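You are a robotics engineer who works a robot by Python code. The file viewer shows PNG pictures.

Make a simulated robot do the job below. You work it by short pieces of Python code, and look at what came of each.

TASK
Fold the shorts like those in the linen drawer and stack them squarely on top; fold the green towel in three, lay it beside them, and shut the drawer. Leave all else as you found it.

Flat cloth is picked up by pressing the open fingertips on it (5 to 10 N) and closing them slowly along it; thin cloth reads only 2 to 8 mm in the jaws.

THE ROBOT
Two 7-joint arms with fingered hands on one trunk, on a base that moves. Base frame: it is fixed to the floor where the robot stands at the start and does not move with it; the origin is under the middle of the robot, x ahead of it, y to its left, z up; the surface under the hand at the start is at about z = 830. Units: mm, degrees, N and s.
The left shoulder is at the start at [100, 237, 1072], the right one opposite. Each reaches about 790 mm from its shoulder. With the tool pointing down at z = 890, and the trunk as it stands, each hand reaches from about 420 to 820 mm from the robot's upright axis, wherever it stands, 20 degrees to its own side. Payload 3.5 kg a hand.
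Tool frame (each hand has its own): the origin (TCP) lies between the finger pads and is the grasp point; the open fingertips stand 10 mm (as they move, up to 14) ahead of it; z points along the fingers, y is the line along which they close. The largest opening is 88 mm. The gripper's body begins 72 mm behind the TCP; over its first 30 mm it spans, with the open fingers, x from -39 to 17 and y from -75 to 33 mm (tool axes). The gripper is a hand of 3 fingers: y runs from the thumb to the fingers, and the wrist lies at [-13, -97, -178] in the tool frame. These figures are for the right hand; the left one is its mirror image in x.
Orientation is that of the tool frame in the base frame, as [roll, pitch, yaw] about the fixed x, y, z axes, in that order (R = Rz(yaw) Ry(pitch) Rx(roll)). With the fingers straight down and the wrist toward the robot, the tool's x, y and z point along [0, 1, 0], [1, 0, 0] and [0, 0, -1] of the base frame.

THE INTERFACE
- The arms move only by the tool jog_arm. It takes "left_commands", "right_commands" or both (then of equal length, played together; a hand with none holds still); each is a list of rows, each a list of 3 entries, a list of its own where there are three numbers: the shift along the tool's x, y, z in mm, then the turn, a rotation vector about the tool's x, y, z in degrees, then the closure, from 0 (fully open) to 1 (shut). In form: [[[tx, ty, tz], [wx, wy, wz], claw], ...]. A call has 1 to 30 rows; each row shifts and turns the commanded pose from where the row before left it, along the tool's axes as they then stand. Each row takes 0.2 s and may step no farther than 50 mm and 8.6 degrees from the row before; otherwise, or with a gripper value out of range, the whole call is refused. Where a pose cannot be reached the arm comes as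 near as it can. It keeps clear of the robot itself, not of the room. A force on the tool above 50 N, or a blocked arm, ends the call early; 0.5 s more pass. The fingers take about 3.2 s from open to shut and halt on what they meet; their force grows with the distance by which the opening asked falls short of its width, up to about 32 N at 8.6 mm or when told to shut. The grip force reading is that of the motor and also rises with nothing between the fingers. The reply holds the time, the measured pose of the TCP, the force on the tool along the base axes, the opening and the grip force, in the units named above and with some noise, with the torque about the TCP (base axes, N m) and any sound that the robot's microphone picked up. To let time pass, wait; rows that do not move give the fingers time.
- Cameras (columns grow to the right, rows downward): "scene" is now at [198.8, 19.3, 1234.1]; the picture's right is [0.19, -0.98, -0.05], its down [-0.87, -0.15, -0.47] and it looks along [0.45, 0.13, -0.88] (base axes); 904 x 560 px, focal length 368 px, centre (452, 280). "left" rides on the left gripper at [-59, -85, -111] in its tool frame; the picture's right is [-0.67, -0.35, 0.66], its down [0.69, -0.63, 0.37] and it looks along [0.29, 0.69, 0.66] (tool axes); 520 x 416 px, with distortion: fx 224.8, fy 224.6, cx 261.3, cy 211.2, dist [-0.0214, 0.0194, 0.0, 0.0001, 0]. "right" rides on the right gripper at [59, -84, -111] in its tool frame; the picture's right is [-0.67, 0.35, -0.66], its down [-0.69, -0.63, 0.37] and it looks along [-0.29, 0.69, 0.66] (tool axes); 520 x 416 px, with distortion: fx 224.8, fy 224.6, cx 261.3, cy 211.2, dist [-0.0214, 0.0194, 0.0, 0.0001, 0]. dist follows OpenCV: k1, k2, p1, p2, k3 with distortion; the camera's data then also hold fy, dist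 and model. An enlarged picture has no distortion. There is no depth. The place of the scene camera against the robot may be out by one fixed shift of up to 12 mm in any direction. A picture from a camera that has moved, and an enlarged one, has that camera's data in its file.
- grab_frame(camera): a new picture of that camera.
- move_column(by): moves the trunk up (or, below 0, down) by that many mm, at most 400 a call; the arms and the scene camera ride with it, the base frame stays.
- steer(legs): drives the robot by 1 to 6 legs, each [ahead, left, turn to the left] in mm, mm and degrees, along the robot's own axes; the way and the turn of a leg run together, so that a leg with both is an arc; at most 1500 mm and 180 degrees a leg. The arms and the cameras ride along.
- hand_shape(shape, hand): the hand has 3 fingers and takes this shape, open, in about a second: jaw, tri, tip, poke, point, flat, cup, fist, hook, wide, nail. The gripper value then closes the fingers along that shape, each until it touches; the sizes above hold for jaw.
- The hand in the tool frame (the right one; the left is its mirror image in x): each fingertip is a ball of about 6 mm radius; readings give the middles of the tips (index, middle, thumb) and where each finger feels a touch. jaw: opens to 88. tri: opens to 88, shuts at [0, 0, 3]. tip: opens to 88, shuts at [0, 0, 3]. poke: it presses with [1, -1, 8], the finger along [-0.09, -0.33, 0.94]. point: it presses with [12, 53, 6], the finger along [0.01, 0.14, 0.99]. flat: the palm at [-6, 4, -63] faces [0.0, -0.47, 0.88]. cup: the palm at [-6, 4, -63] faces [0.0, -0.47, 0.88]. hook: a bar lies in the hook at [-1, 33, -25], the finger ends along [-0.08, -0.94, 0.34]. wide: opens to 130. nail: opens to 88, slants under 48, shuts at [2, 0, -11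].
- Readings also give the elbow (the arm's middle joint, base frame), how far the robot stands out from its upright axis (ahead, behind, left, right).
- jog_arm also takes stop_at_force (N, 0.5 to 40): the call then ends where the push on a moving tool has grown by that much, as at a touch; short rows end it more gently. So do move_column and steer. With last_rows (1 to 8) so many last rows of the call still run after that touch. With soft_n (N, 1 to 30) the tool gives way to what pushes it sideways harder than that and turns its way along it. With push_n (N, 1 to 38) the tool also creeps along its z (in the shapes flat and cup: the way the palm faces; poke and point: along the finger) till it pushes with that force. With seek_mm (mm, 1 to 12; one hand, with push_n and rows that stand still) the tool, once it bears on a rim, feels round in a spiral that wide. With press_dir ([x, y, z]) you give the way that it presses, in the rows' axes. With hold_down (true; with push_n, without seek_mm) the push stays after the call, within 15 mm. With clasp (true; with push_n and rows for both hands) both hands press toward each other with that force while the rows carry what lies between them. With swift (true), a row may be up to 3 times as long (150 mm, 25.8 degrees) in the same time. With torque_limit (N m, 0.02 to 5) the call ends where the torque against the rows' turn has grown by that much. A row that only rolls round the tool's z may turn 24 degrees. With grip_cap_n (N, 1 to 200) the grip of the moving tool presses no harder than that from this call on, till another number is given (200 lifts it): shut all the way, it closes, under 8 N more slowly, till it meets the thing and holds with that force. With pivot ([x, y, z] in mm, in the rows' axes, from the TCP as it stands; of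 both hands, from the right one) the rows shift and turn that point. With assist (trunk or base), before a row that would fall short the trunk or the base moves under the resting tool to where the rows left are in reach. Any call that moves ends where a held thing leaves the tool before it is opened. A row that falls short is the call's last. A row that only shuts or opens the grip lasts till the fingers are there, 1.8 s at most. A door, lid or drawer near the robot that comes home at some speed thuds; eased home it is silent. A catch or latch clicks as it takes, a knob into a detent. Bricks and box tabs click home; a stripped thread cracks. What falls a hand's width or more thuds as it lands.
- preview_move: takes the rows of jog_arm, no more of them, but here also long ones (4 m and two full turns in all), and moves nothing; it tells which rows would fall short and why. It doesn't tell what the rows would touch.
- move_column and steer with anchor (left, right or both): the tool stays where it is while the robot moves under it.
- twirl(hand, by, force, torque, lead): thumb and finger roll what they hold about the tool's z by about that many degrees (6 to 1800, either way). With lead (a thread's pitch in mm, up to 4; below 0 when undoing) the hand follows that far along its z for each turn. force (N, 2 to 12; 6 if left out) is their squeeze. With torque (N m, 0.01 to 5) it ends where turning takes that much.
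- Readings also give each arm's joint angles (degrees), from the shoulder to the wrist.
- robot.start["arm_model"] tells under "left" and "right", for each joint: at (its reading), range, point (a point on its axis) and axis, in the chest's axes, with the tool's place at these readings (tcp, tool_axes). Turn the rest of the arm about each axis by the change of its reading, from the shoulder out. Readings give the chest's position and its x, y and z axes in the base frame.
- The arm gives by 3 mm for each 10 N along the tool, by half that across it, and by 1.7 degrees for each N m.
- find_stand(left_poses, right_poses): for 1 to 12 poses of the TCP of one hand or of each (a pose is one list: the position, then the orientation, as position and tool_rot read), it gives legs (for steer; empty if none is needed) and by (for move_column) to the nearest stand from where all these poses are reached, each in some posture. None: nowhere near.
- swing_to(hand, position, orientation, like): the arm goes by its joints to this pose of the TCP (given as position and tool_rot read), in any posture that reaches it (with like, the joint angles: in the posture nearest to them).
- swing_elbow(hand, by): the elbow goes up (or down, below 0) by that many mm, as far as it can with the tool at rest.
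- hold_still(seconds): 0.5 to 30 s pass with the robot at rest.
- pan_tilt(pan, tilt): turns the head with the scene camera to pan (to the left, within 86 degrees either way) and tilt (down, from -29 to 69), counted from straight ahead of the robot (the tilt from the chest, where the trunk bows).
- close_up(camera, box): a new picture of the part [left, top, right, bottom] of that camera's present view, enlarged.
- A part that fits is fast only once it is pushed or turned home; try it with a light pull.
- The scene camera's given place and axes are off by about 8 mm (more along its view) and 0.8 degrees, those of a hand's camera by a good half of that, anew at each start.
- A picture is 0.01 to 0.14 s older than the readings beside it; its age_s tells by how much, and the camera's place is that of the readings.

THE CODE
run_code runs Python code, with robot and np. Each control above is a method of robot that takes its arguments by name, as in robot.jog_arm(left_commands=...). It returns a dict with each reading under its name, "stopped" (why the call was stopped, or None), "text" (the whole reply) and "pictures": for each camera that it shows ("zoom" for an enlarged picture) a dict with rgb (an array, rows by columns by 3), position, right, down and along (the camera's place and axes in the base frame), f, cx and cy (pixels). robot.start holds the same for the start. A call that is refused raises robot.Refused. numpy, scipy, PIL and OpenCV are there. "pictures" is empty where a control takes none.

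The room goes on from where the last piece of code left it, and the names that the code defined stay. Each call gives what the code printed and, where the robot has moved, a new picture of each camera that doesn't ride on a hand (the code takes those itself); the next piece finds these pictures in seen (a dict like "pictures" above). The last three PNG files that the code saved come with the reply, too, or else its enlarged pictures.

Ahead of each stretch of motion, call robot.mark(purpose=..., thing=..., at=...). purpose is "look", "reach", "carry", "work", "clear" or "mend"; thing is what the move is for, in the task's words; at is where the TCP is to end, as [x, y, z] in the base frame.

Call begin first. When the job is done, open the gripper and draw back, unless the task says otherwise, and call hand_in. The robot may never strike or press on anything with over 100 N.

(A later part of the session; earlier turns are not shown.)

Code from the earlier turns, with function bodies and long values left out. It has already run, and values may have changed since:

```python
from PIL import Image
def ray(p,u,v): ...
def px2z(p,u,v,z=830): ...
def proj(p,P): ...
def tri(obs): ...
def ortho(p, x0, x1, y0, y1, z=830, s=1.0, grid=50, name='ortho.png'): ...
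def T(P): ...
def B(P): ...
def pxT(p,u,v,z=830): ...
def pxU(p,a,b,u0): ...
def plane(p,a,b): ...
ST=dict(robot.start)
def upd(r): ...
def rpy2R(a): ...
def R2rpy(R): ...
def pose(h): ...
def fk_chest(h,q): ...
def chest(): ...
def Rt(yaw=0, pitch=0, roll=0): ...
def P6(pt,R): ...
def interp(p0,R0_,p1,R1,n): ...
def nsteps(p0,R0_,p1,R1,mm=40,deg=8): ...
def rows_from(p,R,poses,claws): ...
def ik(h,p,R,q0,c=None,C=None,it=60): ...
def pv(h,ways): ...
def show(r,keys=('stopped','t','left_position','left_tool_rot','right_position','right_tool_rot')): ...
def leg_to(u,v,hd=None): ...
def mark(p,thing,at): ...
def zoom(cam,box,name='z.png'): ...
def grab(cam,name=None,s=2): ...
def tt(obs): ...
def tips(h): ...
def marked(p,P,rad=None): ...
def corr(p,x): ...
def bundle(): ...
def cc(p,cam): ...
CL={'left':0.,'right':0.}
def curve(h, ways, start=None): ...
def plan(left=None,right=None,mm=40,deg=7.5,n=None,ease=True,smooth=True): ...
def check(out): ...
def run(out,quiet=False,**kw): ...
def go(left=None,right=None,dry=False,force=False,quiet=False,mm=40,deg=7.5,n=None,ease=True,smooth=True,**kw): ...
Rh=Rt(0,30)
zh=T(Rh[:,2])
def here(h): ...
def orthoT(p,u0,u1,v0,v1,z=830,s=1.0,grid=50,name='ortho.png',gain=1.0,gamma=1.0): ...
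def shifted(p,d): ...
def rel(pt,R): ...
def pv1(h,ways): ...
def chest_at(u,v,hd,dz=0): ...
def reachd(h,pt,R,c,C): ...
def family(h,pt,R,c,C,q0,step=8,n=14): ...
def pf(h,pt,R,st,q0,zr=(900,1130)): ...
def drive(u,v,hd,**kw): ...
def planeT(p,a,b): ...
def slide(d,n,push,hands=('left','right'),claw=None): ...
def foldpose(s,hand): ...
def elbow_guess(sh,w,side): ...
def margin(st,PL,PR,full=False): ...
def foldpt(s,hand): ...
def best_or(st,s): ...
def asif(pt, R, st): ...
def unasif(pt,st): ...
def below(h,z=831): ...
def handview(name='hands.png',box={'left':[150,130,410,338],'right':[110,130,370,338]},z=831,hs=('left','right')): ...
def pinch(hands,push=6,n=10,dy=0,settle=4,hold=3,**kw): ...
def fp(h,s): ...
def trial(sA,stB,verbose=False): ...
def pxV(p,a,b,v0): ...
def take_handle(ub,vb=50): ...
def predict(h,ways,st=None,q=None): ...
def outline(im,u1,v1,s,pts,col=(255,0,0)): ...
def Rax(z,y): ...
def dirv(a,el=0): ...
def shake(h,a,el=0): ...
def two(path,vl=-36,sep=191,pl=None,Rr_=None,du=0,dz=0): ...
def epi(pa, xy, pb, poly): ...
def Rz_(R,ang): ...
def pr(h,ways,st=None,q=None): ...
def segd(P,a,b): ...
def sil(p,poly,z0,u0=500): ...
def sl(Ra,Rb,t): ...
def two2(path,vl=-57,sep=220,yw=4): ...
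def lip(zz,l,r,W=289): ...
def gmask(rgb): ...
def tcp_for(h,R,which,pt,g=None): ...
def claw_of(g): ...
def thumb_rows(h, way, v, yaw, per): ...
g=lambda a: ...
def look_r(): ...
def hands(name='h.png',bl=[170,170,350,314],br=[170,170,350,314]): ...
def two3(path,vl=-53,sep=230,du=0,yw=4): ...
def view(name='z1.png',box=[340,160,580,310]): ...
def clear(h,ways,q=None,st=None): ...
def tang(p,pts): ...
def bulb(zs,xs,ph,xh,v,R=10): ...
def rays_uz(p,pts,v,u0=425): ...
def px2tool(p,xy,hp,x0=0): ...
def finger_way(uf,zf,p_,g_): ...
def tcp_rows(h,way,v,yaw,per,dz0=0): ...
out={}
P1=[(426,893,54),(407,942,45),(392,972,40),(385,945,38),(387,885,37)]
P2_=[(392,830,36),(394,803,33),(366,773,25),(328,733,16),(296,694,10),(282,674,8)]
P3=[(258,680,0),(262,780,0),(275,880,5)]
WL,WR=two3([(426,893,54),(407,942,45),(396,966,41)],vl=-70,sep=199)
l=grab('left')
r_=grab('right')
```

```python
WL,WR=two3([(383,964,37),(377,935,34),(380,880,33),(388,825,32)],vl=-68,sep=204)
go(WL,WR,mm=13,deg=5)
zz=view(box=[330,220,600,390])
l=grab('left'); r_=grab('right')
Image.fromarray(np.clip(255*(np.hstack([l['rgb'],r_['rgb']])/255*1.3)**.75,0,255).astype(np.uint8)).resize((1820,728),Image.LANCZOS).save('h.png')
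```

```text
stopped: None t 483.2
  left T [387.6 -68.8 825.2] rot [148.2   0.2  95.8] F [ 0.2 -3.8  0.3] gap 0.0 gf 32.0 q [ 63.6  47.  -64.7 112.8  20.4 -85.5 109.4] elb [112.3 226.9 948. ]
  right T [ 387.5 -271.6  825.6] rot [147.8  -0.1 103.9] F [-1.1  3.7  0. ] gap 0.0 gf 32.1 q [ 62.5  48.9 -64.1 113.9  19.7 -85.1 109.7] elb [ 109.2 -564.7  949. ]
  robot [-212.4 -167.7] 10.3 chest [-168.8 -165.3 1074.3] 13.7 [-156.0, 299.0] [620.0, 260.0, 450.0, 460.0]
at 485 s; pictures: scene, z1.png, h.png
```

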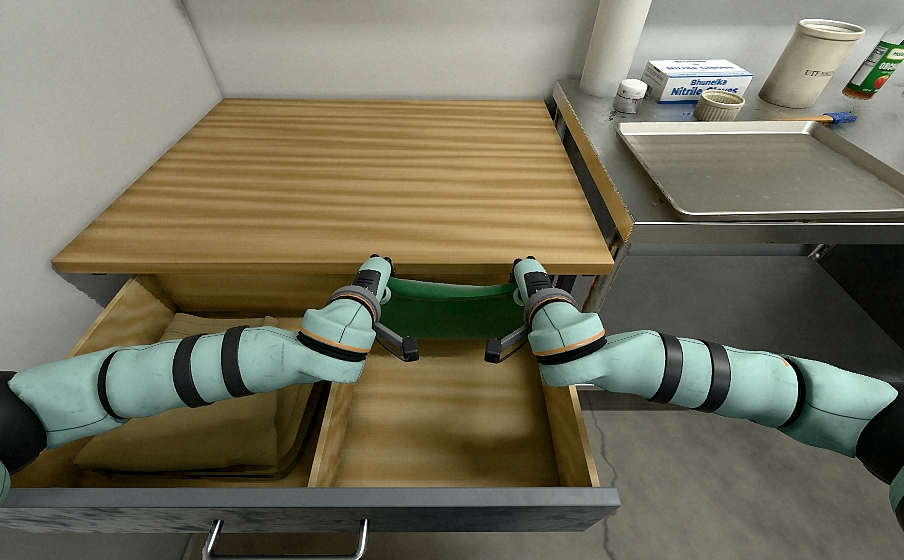

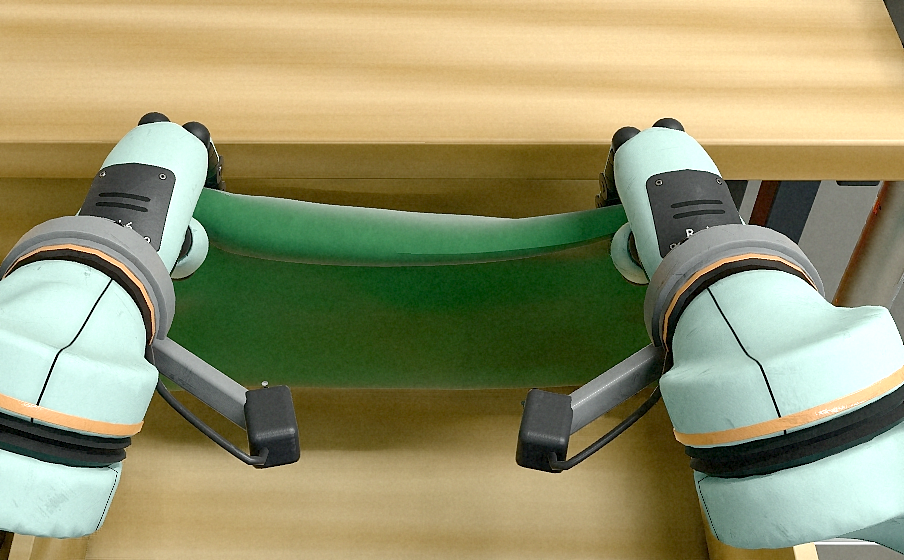

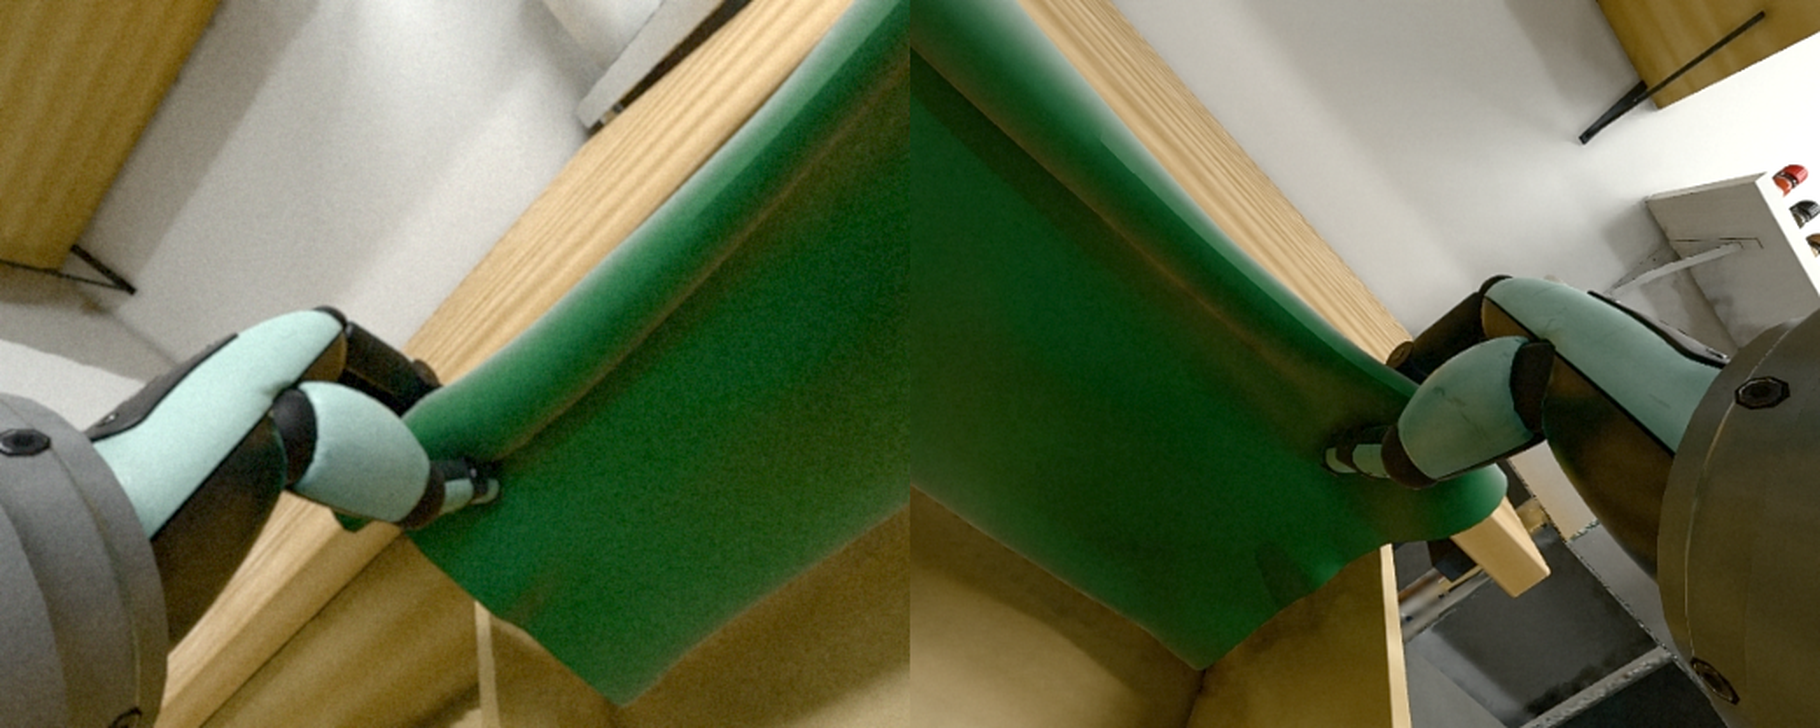

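```python
Ll=cc(l,'left');Rr=cc(r_,'right')
print(epi(zz,(330,390),Ll,np.array([(622,705),(700,640),(800,575),(905,505)])/1.75))
print(epi(zz,(480,390),Rr,np.array([(290,668),(200,605),(100,545),(5,487)])/1.75))
print([pxU(Ll,622/1.75,705/1.75,u).round() for u in(385,395,405)],[pxU(Rr,290/1.75,668/1.75,u).round() for u in(385,395,405)])
WL,WR=two3([(395,806,30),(368,775,23),(331,734,14),(299,695,7),(285,674,4)],vl=-69,sep=202)
clear('left',WL);clear('right',WR)
```

```text
(np.float64(0.023769273375521358), array([ 375.9, -127.3,  701.7]), array([466.3, 322.5]))
(np.float64(0.16057268807363811), array([ 407.5, -213.1,  655.9]), array([ 61. , 313.8]))
[array([385., -21., 684.]), array([395., -14., 669.]), array([405.,  -6., 654.])] [array([ 385., -310.,  690.]), array([ 395., -316.,  676.]), array([ 405., -323.,  663.])]
   left [395. -69. 806.] [ 64.  46. -66. 108.  20. -82. 109.] 0.0 elb [115. 220. 945.] wr [223. -44. 912.] clear 82
   left [368. -69. 775.] [ 62.  45. -67. 109.  26. -84. 108.] 0.0 elb [109. 221. 937.] wr [211. -45. 901.] clear 72
   left [331. -69. 734.] [ 60.  45. -68. 110.  32. -86. 108.] 0.2 elb [101. 222. 925.] wr [195. -47. 883.] clear 57
   left [299. -69. 695.] [ 57.  44. -70. 110.  36. -86. 107.] 0.2 elb [ 93. 220. 912.] wr [182. -48. 860.] clear 36
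   left [285. -69. 674.] [ 56.  43. -71. 108.  37. -86. 107.] 0.2 elb [ 89. 218. 905.] wr [177. -49. 845.] clear 24
   right [ 395. -271.  806.] [ 63.  47. -66. 109.  20. -81. 109.] 0.0 elb [ 113. -558.  946.] wr [ 224. -296.  912.] clear 96
   right [ 368. -271.  775.] [ 61.  47. -66. 110.  25. -83. 108.] 0.0 elb [ 107. -560.  939.] wr [ 211. -295.  901.] clear 83
   right [ 331. -271.  734.] [ 59.  47. -68. 111.  32. -85. 107.] 0.2 elb [ 100. -560.  927.] wr [ 195. -293.  883.] clear 62
   right [ 299. -271.  695.] [ 57.  45. -70. 111.  36. -86. 107.] 0.2 elb [  92. -559.  915.] wr [ 182. -292.  860.] clear 39
   right [ 285. -271.  674.] [ 55.  45. -71. 109.  36. -85. 107.] 0.2 elb [  88. -557.  908.] wr [ 177. -291.  845.] clear 25
at 485 s; pictures: none, as the robot has not moved
```

```python
WL,WR=two3([(403,812,31),(404,797,29),(377,777,23),(339,738,15),(305,700,8),(290,680,5)],vl=-69,sep=202)
go(WL,WR,mm=11,deg=5)
zz=view(box=[310,290,610,480])
orthoT(zz,130,480,-380,40,z=668,s=2.4,gain=1.3,gamma=.8,name='o.png');
l=grab('left'); r_=grab('right')
Image.fromarray(np.clip(255*(np.hstack([l['rgb'],r_['rgb']])/255*1.3)**.75,0,255).astype(np.uint8)).resize((1820,728),Image.LANCZOS).save('h.png')
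```

```text
stopped: None t 489.5
  left T [289.8 -68.9 680. ] rot [175.1  -0.2  96.3] F [ 1.  -2.3  1. ] gap 0.0 gf 32.0 q [ 56.4  43.1 -70.9 109.7  36.7 -87.4 108.2] elb [ 91.6 219.4 907. ]
  right T [ 290.3 -270.9  680.7] rot [175.3   0.1 104. ] F [0.9 3.9 0.9] gap 0.0 gf 32.1 q [ 56.3  45.4 -71.  110.8  36.8 -85.8 108. ] elb [  91.  -558.4  913. ]
  robot [-212.4 -167.7] 10.3 chest [-169.1 -165.2 1073.6] 13.7 [-156.0, 299.0] [540.0, 260.0, 440.0, 450.0]
at 489 s; pictures: scene, z1.png, o.png, h.png
```

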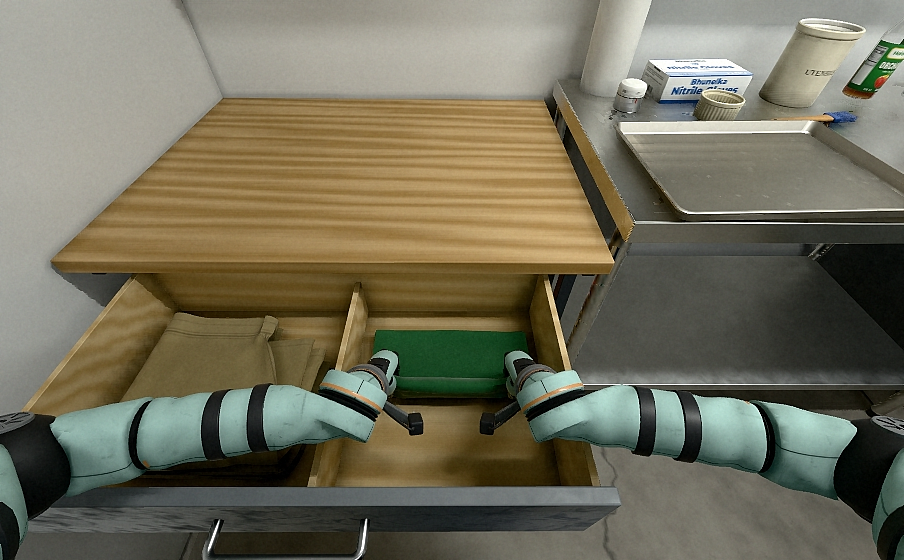

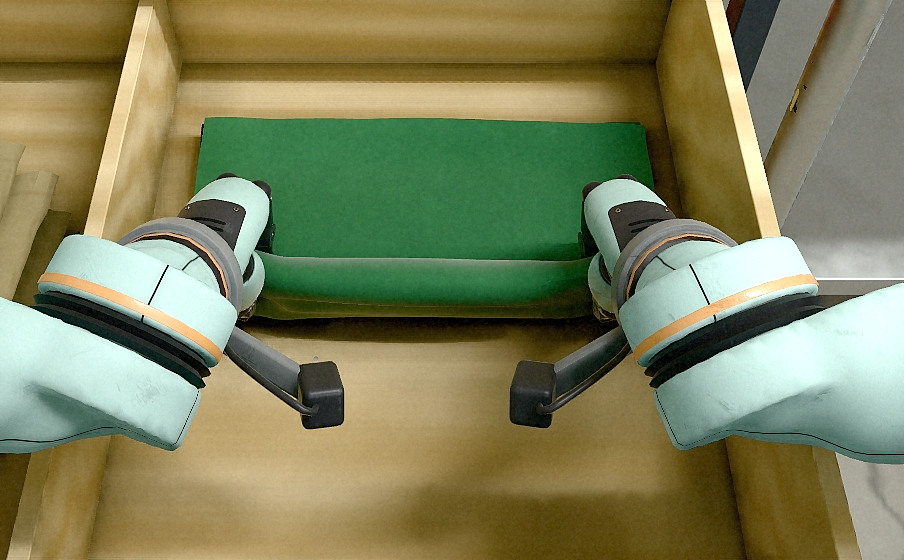

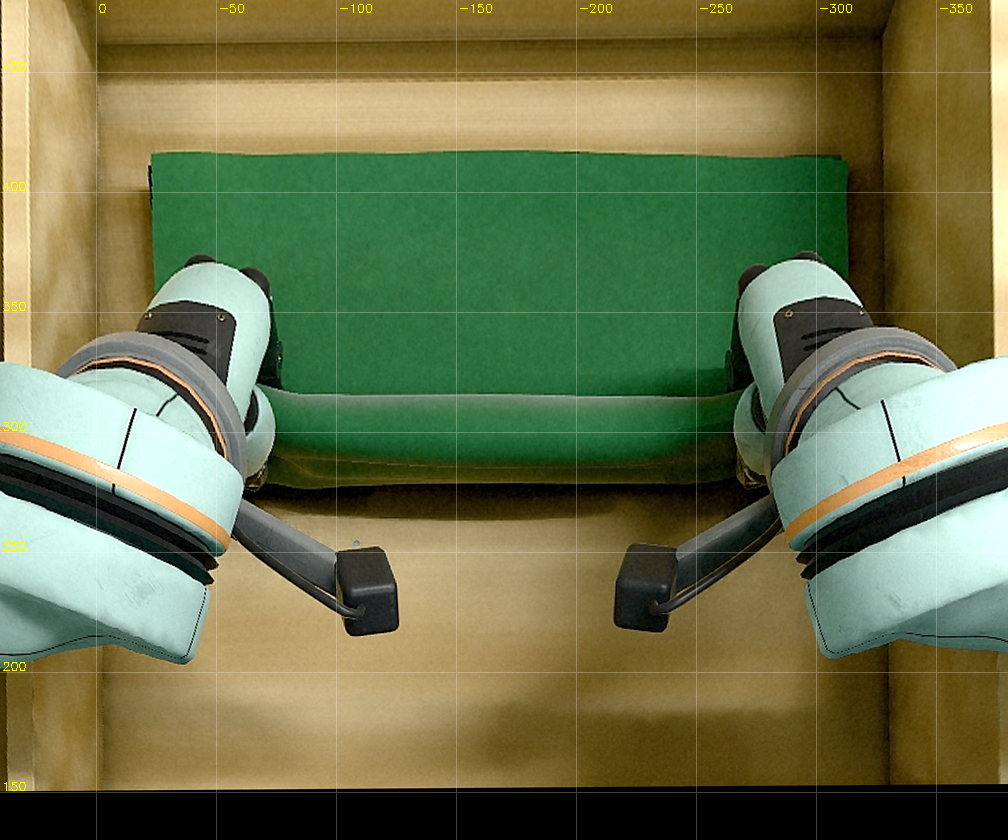

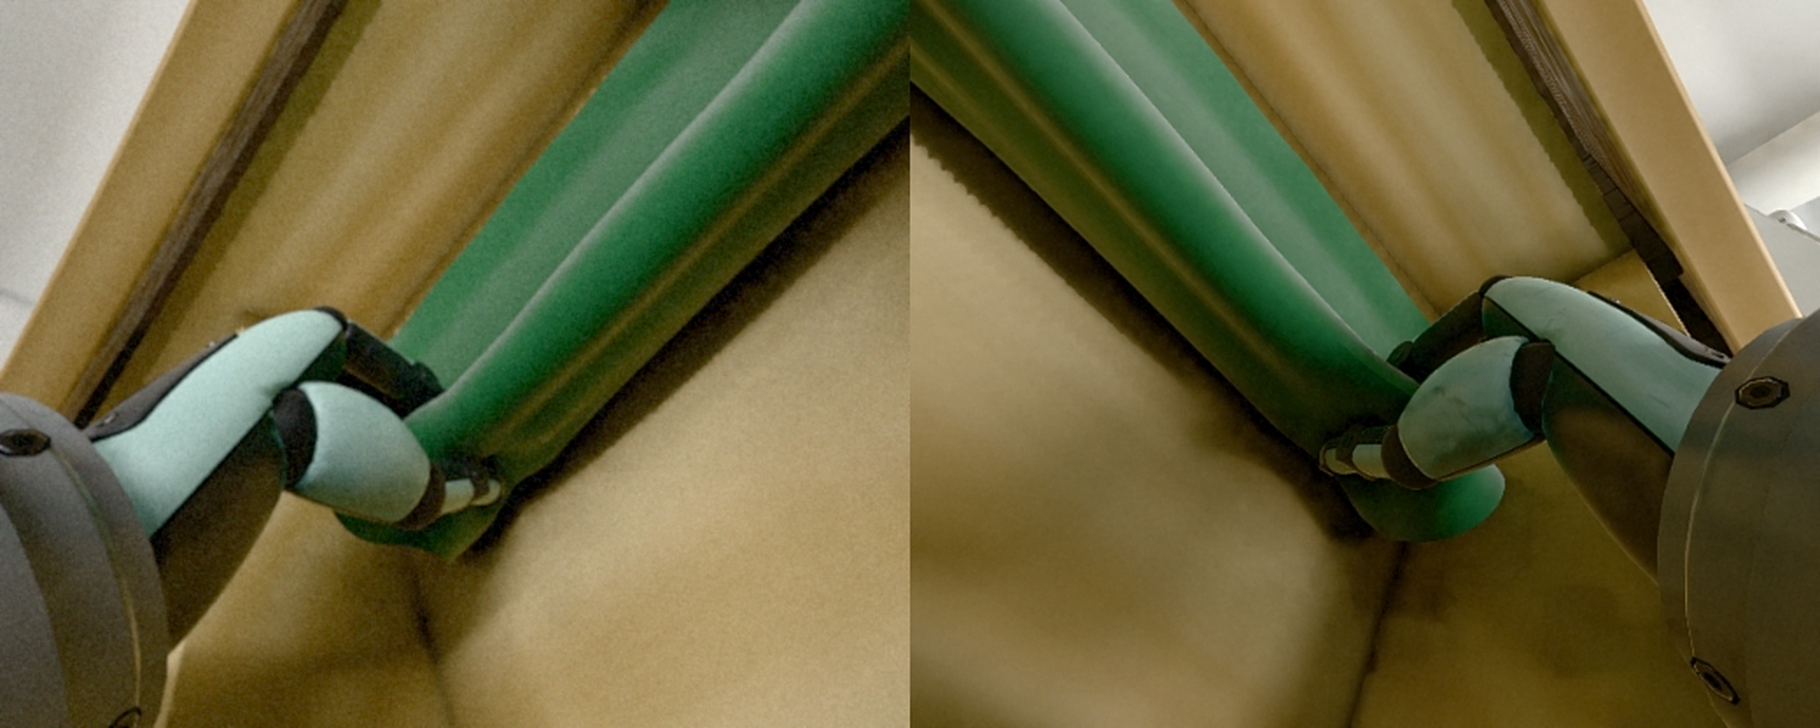

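```python
WL,WR=two3([(251,686,-2)],vl=-69,sep=201)
clear('left',WL);clear('right',WR)
out={}
for h,yw,dv in(('left',-4,-1.5),('right',4,1.5)):
    p0,R0=pose(h);p=T(p0);poses=[];cl=[];N=13
    for i in range(1,N+1):
        t=i/N;poses.append((B(p+[-39*t,dv*min(1,3*t),6*t*t]),Rt(yw,5-7*t)));cl.append(claw_of(min(68,68*(i+.8)/N)))
    out[h+'_commands']=rows_from(p0,R0,poses,cl)
t=check(out);print(t);assert 'short' not in t
mark('clear','green towel',[251,-70,686])
run(out)
zz=view(box=[310,290,610,480])
l=grab('left'); r_=grab('right')
Image.fromarray(np.clip(255*(np.hstack([l['rgb'],r_['rgb']])/255*1.3)**.75,0,255).astype(np.uint8)).resize((1820,728),Image.LANCZOS).save('h.png')
```

```text
left [251. -69. 686.] [ 56.  44. -70. 115.  47. -93. 109.] 0.0 elb [ 88. 225. 909.] wr [161. -50. 867.] clear 30
   right [ 251. -270.  686.] [ 56.  46. -70. 116.  46. -92. 109.] 0.0 elb [  89. -563.  914.] wr [ 161. -289.  867.] clear 33
every row is in reach
stopped: None t 492.4
  left T [250.5 -69.6 685.5] rot [-177.9    0.1   96.1] F [2.6 1.4 0.8] gap 63.8 gf 0.0 q [ 56.2  44.4 -70.4 115.6  46.7 -93.8 110. ] elb [ 89.7 225.8 910. ]
  right T [ 250.7 -271.   685.3] rot [-178.2   -0.1  103.9] F [ 1.1  1.1 -1. ] gap 66.6 gf 0.1 q [ 56.   46.8 -70.9 116.7  46.  -92.4 110.2] elb [  87.9 -565.   916. ]
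  robot [-212.4 -167.7] 10.3 chest [-169.1 -165.3 1073.8] 13.7 [-156.0, 299.0] [530.0, 260.0, 450.0, 460.0]
at 492 s; pictures: scene, z1.png, h.png
```

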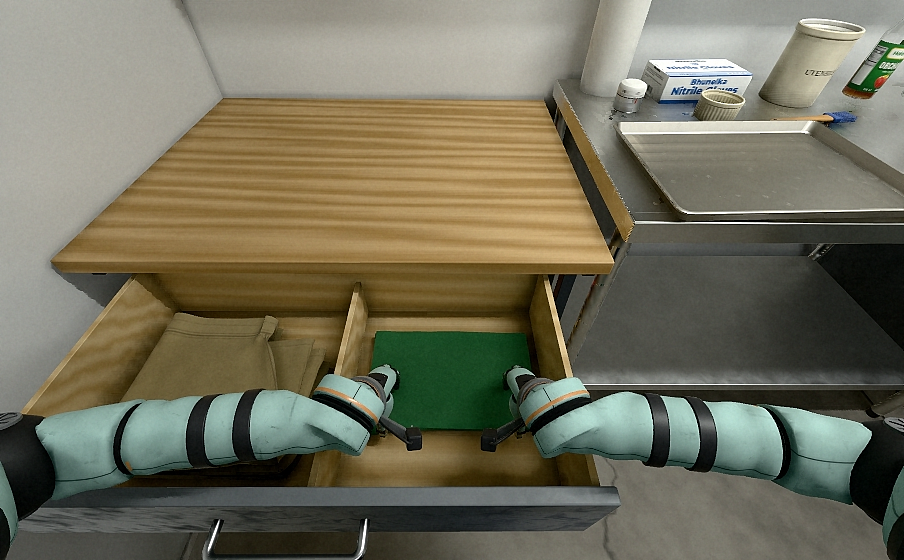

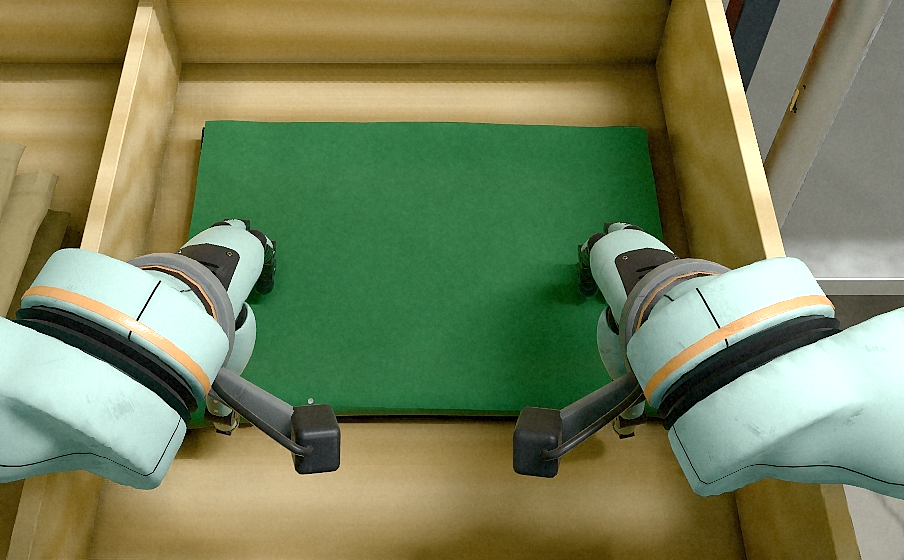

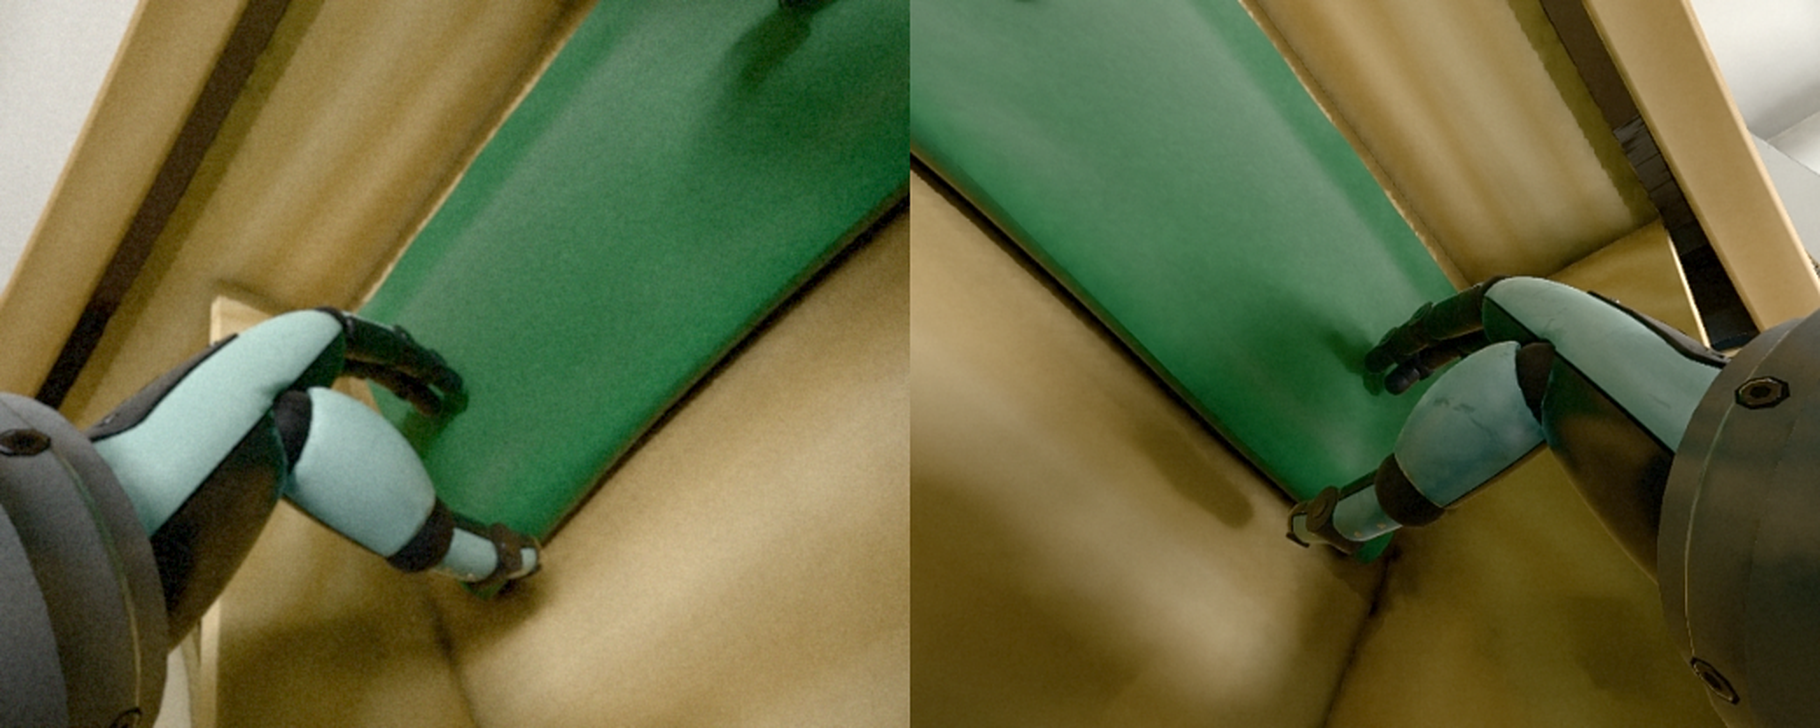

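```python
WL=[([252,-70,740],Rt(-4,-1),.3),([258,-66,810],Rt(-3,0),.45),([262,-40,885],Rt(0,2),.62)]
WR=[([252,-271,740],Rt(4,-1),.3),([262,-275,815],Rt(4,3),.3),([300,-330,915],Rt(4,14),.3)]
qL=clear('left',WL);clear('right',WR)
mark('clear','green towel',WL[-1][0])
go(WL,WR,mm=22)
bar=np.array([53,50,722.])
for ur in(-365,-338):
    print(ur)
    predict('left',[([70,30,845],Rt(0,0)),([54,38,785],Rt(0,12)),(bar-24*zh+[4,0,0],Rh),(bar+7*zh,Rh),([200,50,716],Rh),([421,50,716],Rh)],st=(ur,-105,0))
```

```text
left [252 -70 740] [  60.   47.  -67.  121.   55. -101.  112.] 0.0 elb [100. 230. 932.] wr [159. -51. 919.] clear 46
   left [258 -66 810] [  67.   50.  -61.  127.   69. -110.  117.] 0.0 elb [117. 235. 969.] wr [162. -48. 988.] clear 77
   left [262 -40 885] [  74.   57.  -56.  132.   83. -117.  122.] 0.0 elb [ 120.  255. 1022.] wr [ 159.  -27. 1059.] clear 115
   right [ 252 -271  740] [ 60.  49. -67. 122.  55. -99. 112.] 0.0 elb [ 100. -570.  939.] wr [ 159. -290.  919.] clear 47
   right [ 262 -275  815] [  66.   53.  -62.  129.   65. -107.  116.] 0.0 elb [ 113. -579.  976.] wr [ 157. -295.  987.] clear 89
   right [ 300 -330  915] [ 70.  68. -52. 134.  67. -99. 107.] 0.0 elb [  86. -627. 1038.] wr [ 164. -352. 1064.] clear 147
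stopped: None t 495.8
  left T [262.3 -40.7 885. ] rot [178.    0.  100.1] F [-0.9 -1.  -0.2] gap 34.6 gf 0.1 q [  74.6   57.5  -56.   133.2   84.3 -117.8  123.7] elb [ 121.3  254.8 1024. ]
  right T [ 300.9 -329.4  915.2] rot [166.3   0.1 104.2] F [-0.6  1.5 -1.6] gap 63.8 gf 0.0 q [  69.    67.7  -50.2  134.9   68.1 -101.   107.3] elb [  86.1 -626.6 1036. ]
  robot [-212.4 -167.7] 10.3 chest [-169.1 -165.4 1074.1] 13.6 [-156.0, 299.0] [570.0, 260.0, 480.0, 530.0]
-365
   left [ 70  30 845] [  68.   59.  -59.  140.   79. -118.  128.] 0.0 elb [ -44.  329. 1001.] wr [ -27.   43. 1023.]
   left [ 54  38 785] [  54.   57.  -69.  143.   45. -116.  129.] 0.0 elb [-82. 338. 944.] wr [-78.  51. 939.]
   left [ 45.  50. 743.] [  45.   56.  -84.  137.    5. -112.  135.] 0.0 elb [-119.  343.  909.] wr [-128.   63.  848.]
   left [ 56.  50. 716.] [  46.   54.  -86.  131.    2. -107.  137.] 0.0 elb [-115.  338.  905.] wr [-116.   63.  822.]
   left [200  50 716] [ 62.  52. -85. 109.   8. -84. 132.] 0.0 elb [-51. 309. 948.] wr [ 27.  63. 822.]
   left [421  50 716] [ 80.  26. -91.  39.   5. -32. 119.] 0.0 elb [ 18. 163. 962.] wr [248.  63. 822.]
-338
   left [ 70  30 845] [  67.   59.  -60.  143.   81. -124.  135.] 14.0 elb [-19. 329. 998.] wr [ -17.   43. 1020.]
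   left [ 54  38 785] [  46.   55.  -66.  143.   43. -123.  129.] 28.2 elb [-79. 338. 915.] wr [-63.  51. 926.]
   left [ 45.  50. 743.] [  39.   55.  -83.  140.    0. -114.  133.] 0.0 elb [-116.  346.  893.] wr [-128.   63.  848.]
   left [ 56.  50. 716.] [  40.   54.  -85.  134.   -2. -110.  135.] 0.0 elb [-111.  341.  891.] wr [-116.   63.  822.]
   left [200  50 716] [ 57.  53. -82. 114.   6. -88. 130.] 0.0 elb [-41. 318. 934.] wr [ 27.  63. 822.]
   left [421  50 716] [ 77.  33. -87.  54.   6. -42. 119.] 0.1 elb [ 38. 200. 962.] wr [248.  63. 822.]
at 496 s; pictures: scene
```

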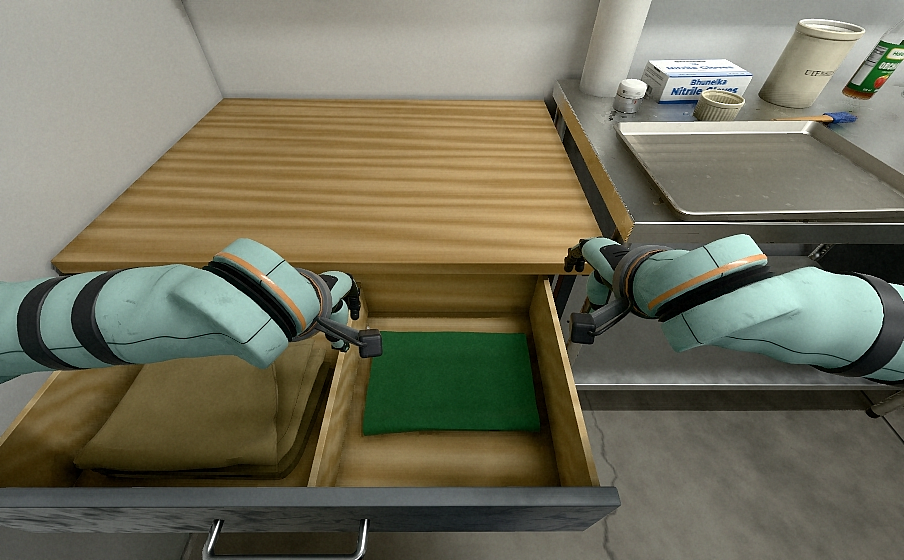

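```python
zz=view(box=[320,300,580,470])
orthoT(zz,150,480,-380,40,z=668,s=2.4,gain=1.3,gamma=.8,name='o.png');
l=grab('left'); r_=grab('right')
Image.fromarray(np.clip(255*(np.hstack([l['rgb'],r_['rgb']])/255*1.3)**.75,0,255).astype(np.uint8)).resize((1820,728),Image.LANCZOS).save('h.png')
```

```text
at 496 s; pictures: z1.png, o.png, h.png
```

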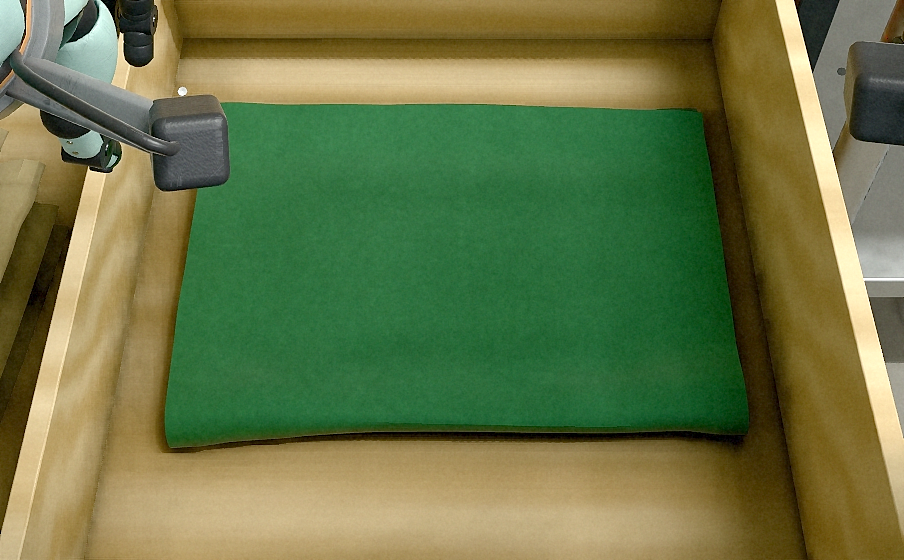

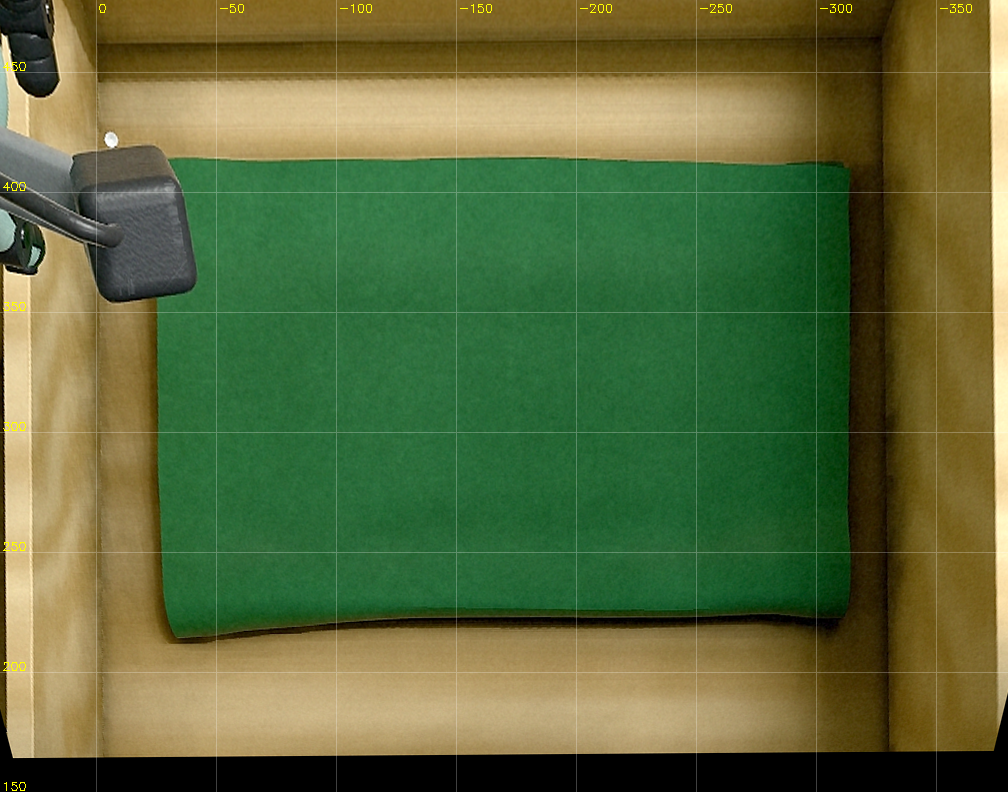

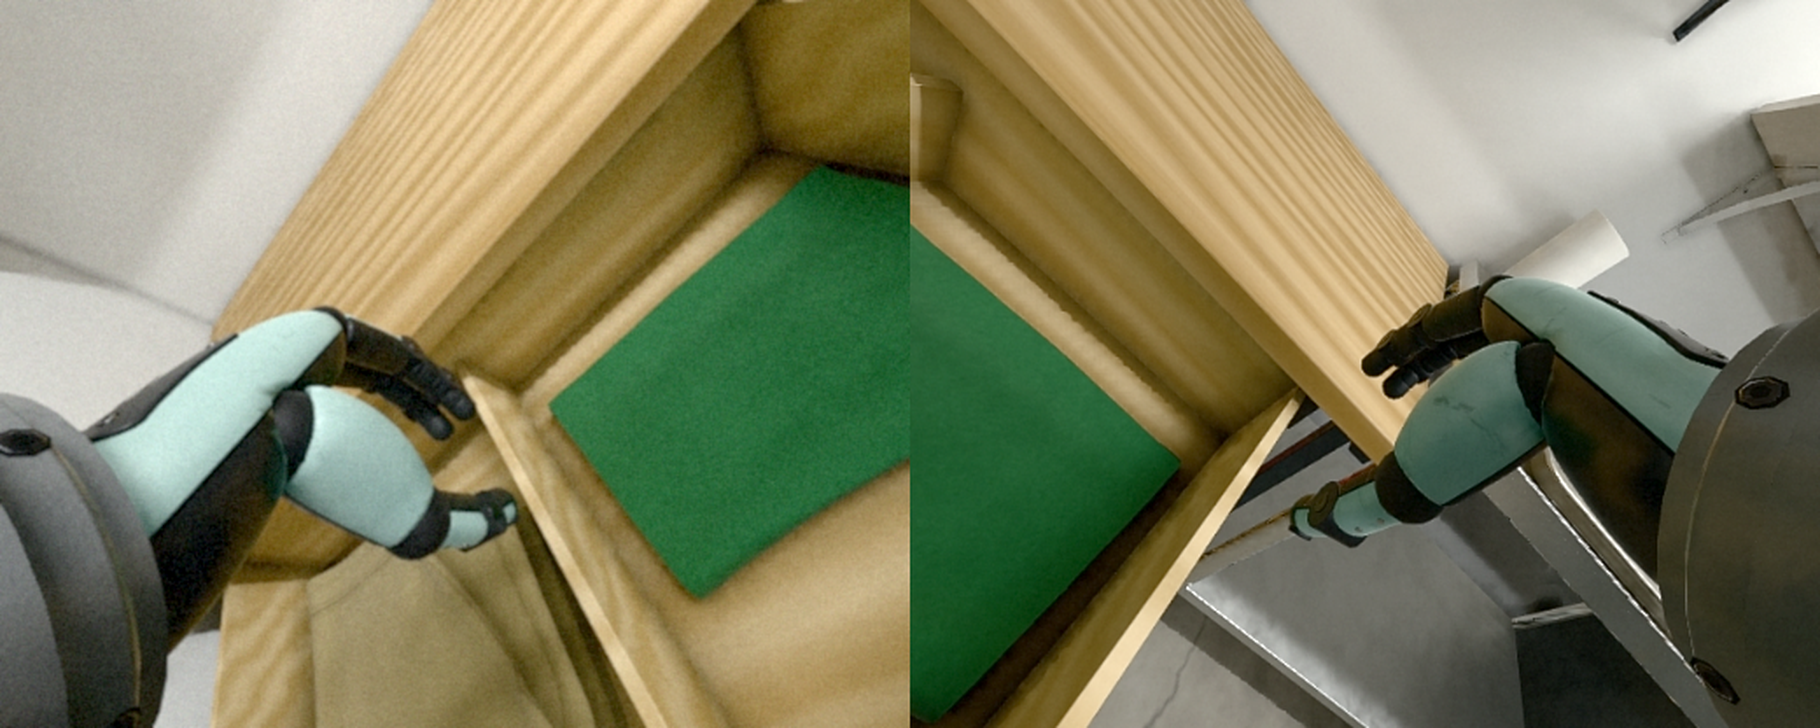

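```python
mark('reach','linen drawer handle',[56,50,716])
drive(-364,-108,0)
s=grab('scene');S=cc(s,'scene')
zz=view(box=[120,220,460,440])
print(pxT(S,310,435,722),pxT(S,400,435,722))
```

```text
stopped: None t 497.8
  left T [112.3  16.3 885. ] rot [178.    0.   99.8] F [ 1.1 -0.8  0.7] gap 34.6 gf 0.0 q [  74.6   57.5  -56.   133.2   84.3 -117.7  123.7] elb [ -26.8  312.5 1024. ]
  right T [ 149.4 -271.9  915.3] rot [166.    0.2 103.8] F [ 1.1 -0.4 -0.4] gap 63.8 gf 0.1 q [  69.    67.5  -50.3  135.    67.8 -101.3  107.5] elb [ -66.1 -568.2 1036. ]
  robot [-361.  -105.4] 9.8 chest [-319.8 -106.5 1074.1] 13.6 [-156.0, 298.0] [570.0, 260.0, 480.0, 530.0]
[ 45.9  89.3 722. ] [ 46.3 -39.8 722. ]
at 498 s; pictures: scene, z1.png
```

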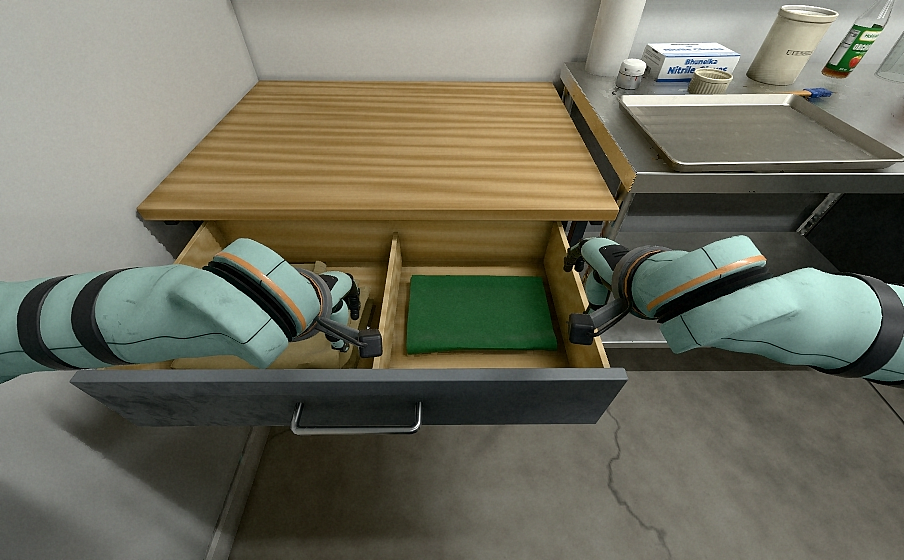

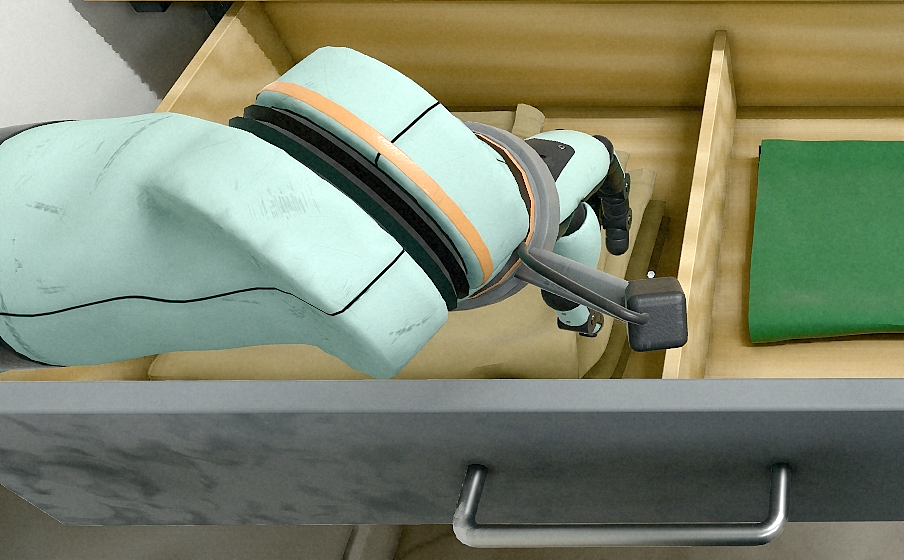

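```python
b1=pxT(zz,520,535,722);b2=pxT(zz,730,533,722);print(b1,b2,'front top',pxT(zz,560,411,802),pxT(zz,560,379,802))
ub=float(b1[0]);bar=np.array([ub,50,722.])
WL=[([ub+22,30,850],Rt(0,0),.62),([ub+1,38,790],Rt(0,11),.62),(bar-24*zh+[4,0,0],Rh,.62)]
predict('left',WL+[(bar+7*zh,Rh),([421,50,716],Rh)])
go(left=WL+[(bar+7*zh,Rh,.62),([200,50,716],Rh,1),([421,50,716],Rh,1)],mm=35,dry=True)
```

```text
[ 52.7  81.4 722. ] [ 54.2 -37.8 722. ] front top [ 88.  48. 802.] [107.   52.2 802. ]
   left [ 75.  30. 850.] [  68.   60.  -58.  139.   79. -117.  126.] 0.0 elb [ -47.  328. 1005.] wr [ -22.   43. 1028.]
   left [ 54.  38. 790.] [  54.   58.  -68.  143.   47. -115.  128.] 0.0 elb [-84. 338. 948.] wr [-75.  51. 946.]
   left [ 45.  50. 743.] [  45.   56.  -83.  137.    4. -111.  135.] 0.0 elb [-123.  343.  910.] wr [-128.   63.  848.]
   left [ 56.  50. 716.] [  45.   55.  -86.  130.    1. -106.  136.] 0.0 elb [-119.  337.  906.] wr [-117.   63.  822.]
   left [421  50 716] [ 80.  25. -91.  37.   5. -31. 118.] 0.0 elb [ 15. 157. 961.] wr [248.  63. 822.]
21 rows: every row is in reach
at 498 s; pictures: scene
```

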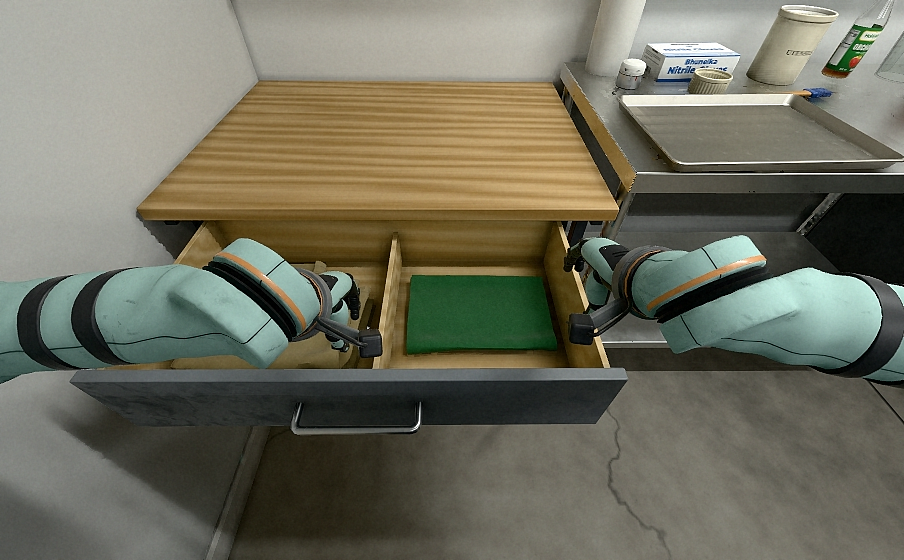

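```python
ub=51.;bar=np.array([ub,50,722.])
WL=[([66,30,850],Rt(0,0),.62),([49,38,795],Rt(0,10),.62),(bar-26*zh+[4,0,0],Rh,.62)]
r=go(left=WL,mm=20,quiet=True);assert not r['stopped']
s=grab('scene');S=cc(s,'scene');zz=view(box=[120,220,460,440])
r=go(left=[(bar+7*zh,Rh,0.62)],mm=15,stop_at_force=12,quiet=True);assert not r['stopped']
r=run({'left_commands':[[[0,0,0],[0,0,0],1.0]]});print(ST['left_fingertips'])
```

```text
stopped: None t 504.6
  left T [ 55.6  50.3 713.7] rot [149.9   0.4  99.9] F [ 5.2 -0.7  2. ] gap 0.0 gf 32.3 q [ 27.6  51.1 -66.9 130.8  -9.1 -94.2 117.8] elb [-186.4  340.8  864. ]
  right T [ 149.7 -271.5  915.5] rot [166.    0.2 103.8] F [ 0.3 -0.7  0.3] gap 63.8 gf 0.0 q [  69.1   67.6  -50.2  135.    68.  -101.4  107.6] elb [ -66.1 -568.2 1036. ]
  robot [-360.9 -105.4] 9.8 chest [-319.2 -106.1 1073.6] 13.7 [-156.0, 298.0] [570.0, 260.0, 510.0, 530.0]
  >> left_mean force: [3.43, 0.96, 2.26]
  >> left_touch: [[-6.5, 6.2, -10.6], -, [-0.8, -3.8, -7.3]]
  >> right_mean force: [0.45, -0.6, 0.32]
[[-4.5, 2.2, 3.2], [8.7, -2.9, 0.4], [0.1, -4.0, 1.3]]
at 505 s; pictures: scene, z1.png
```

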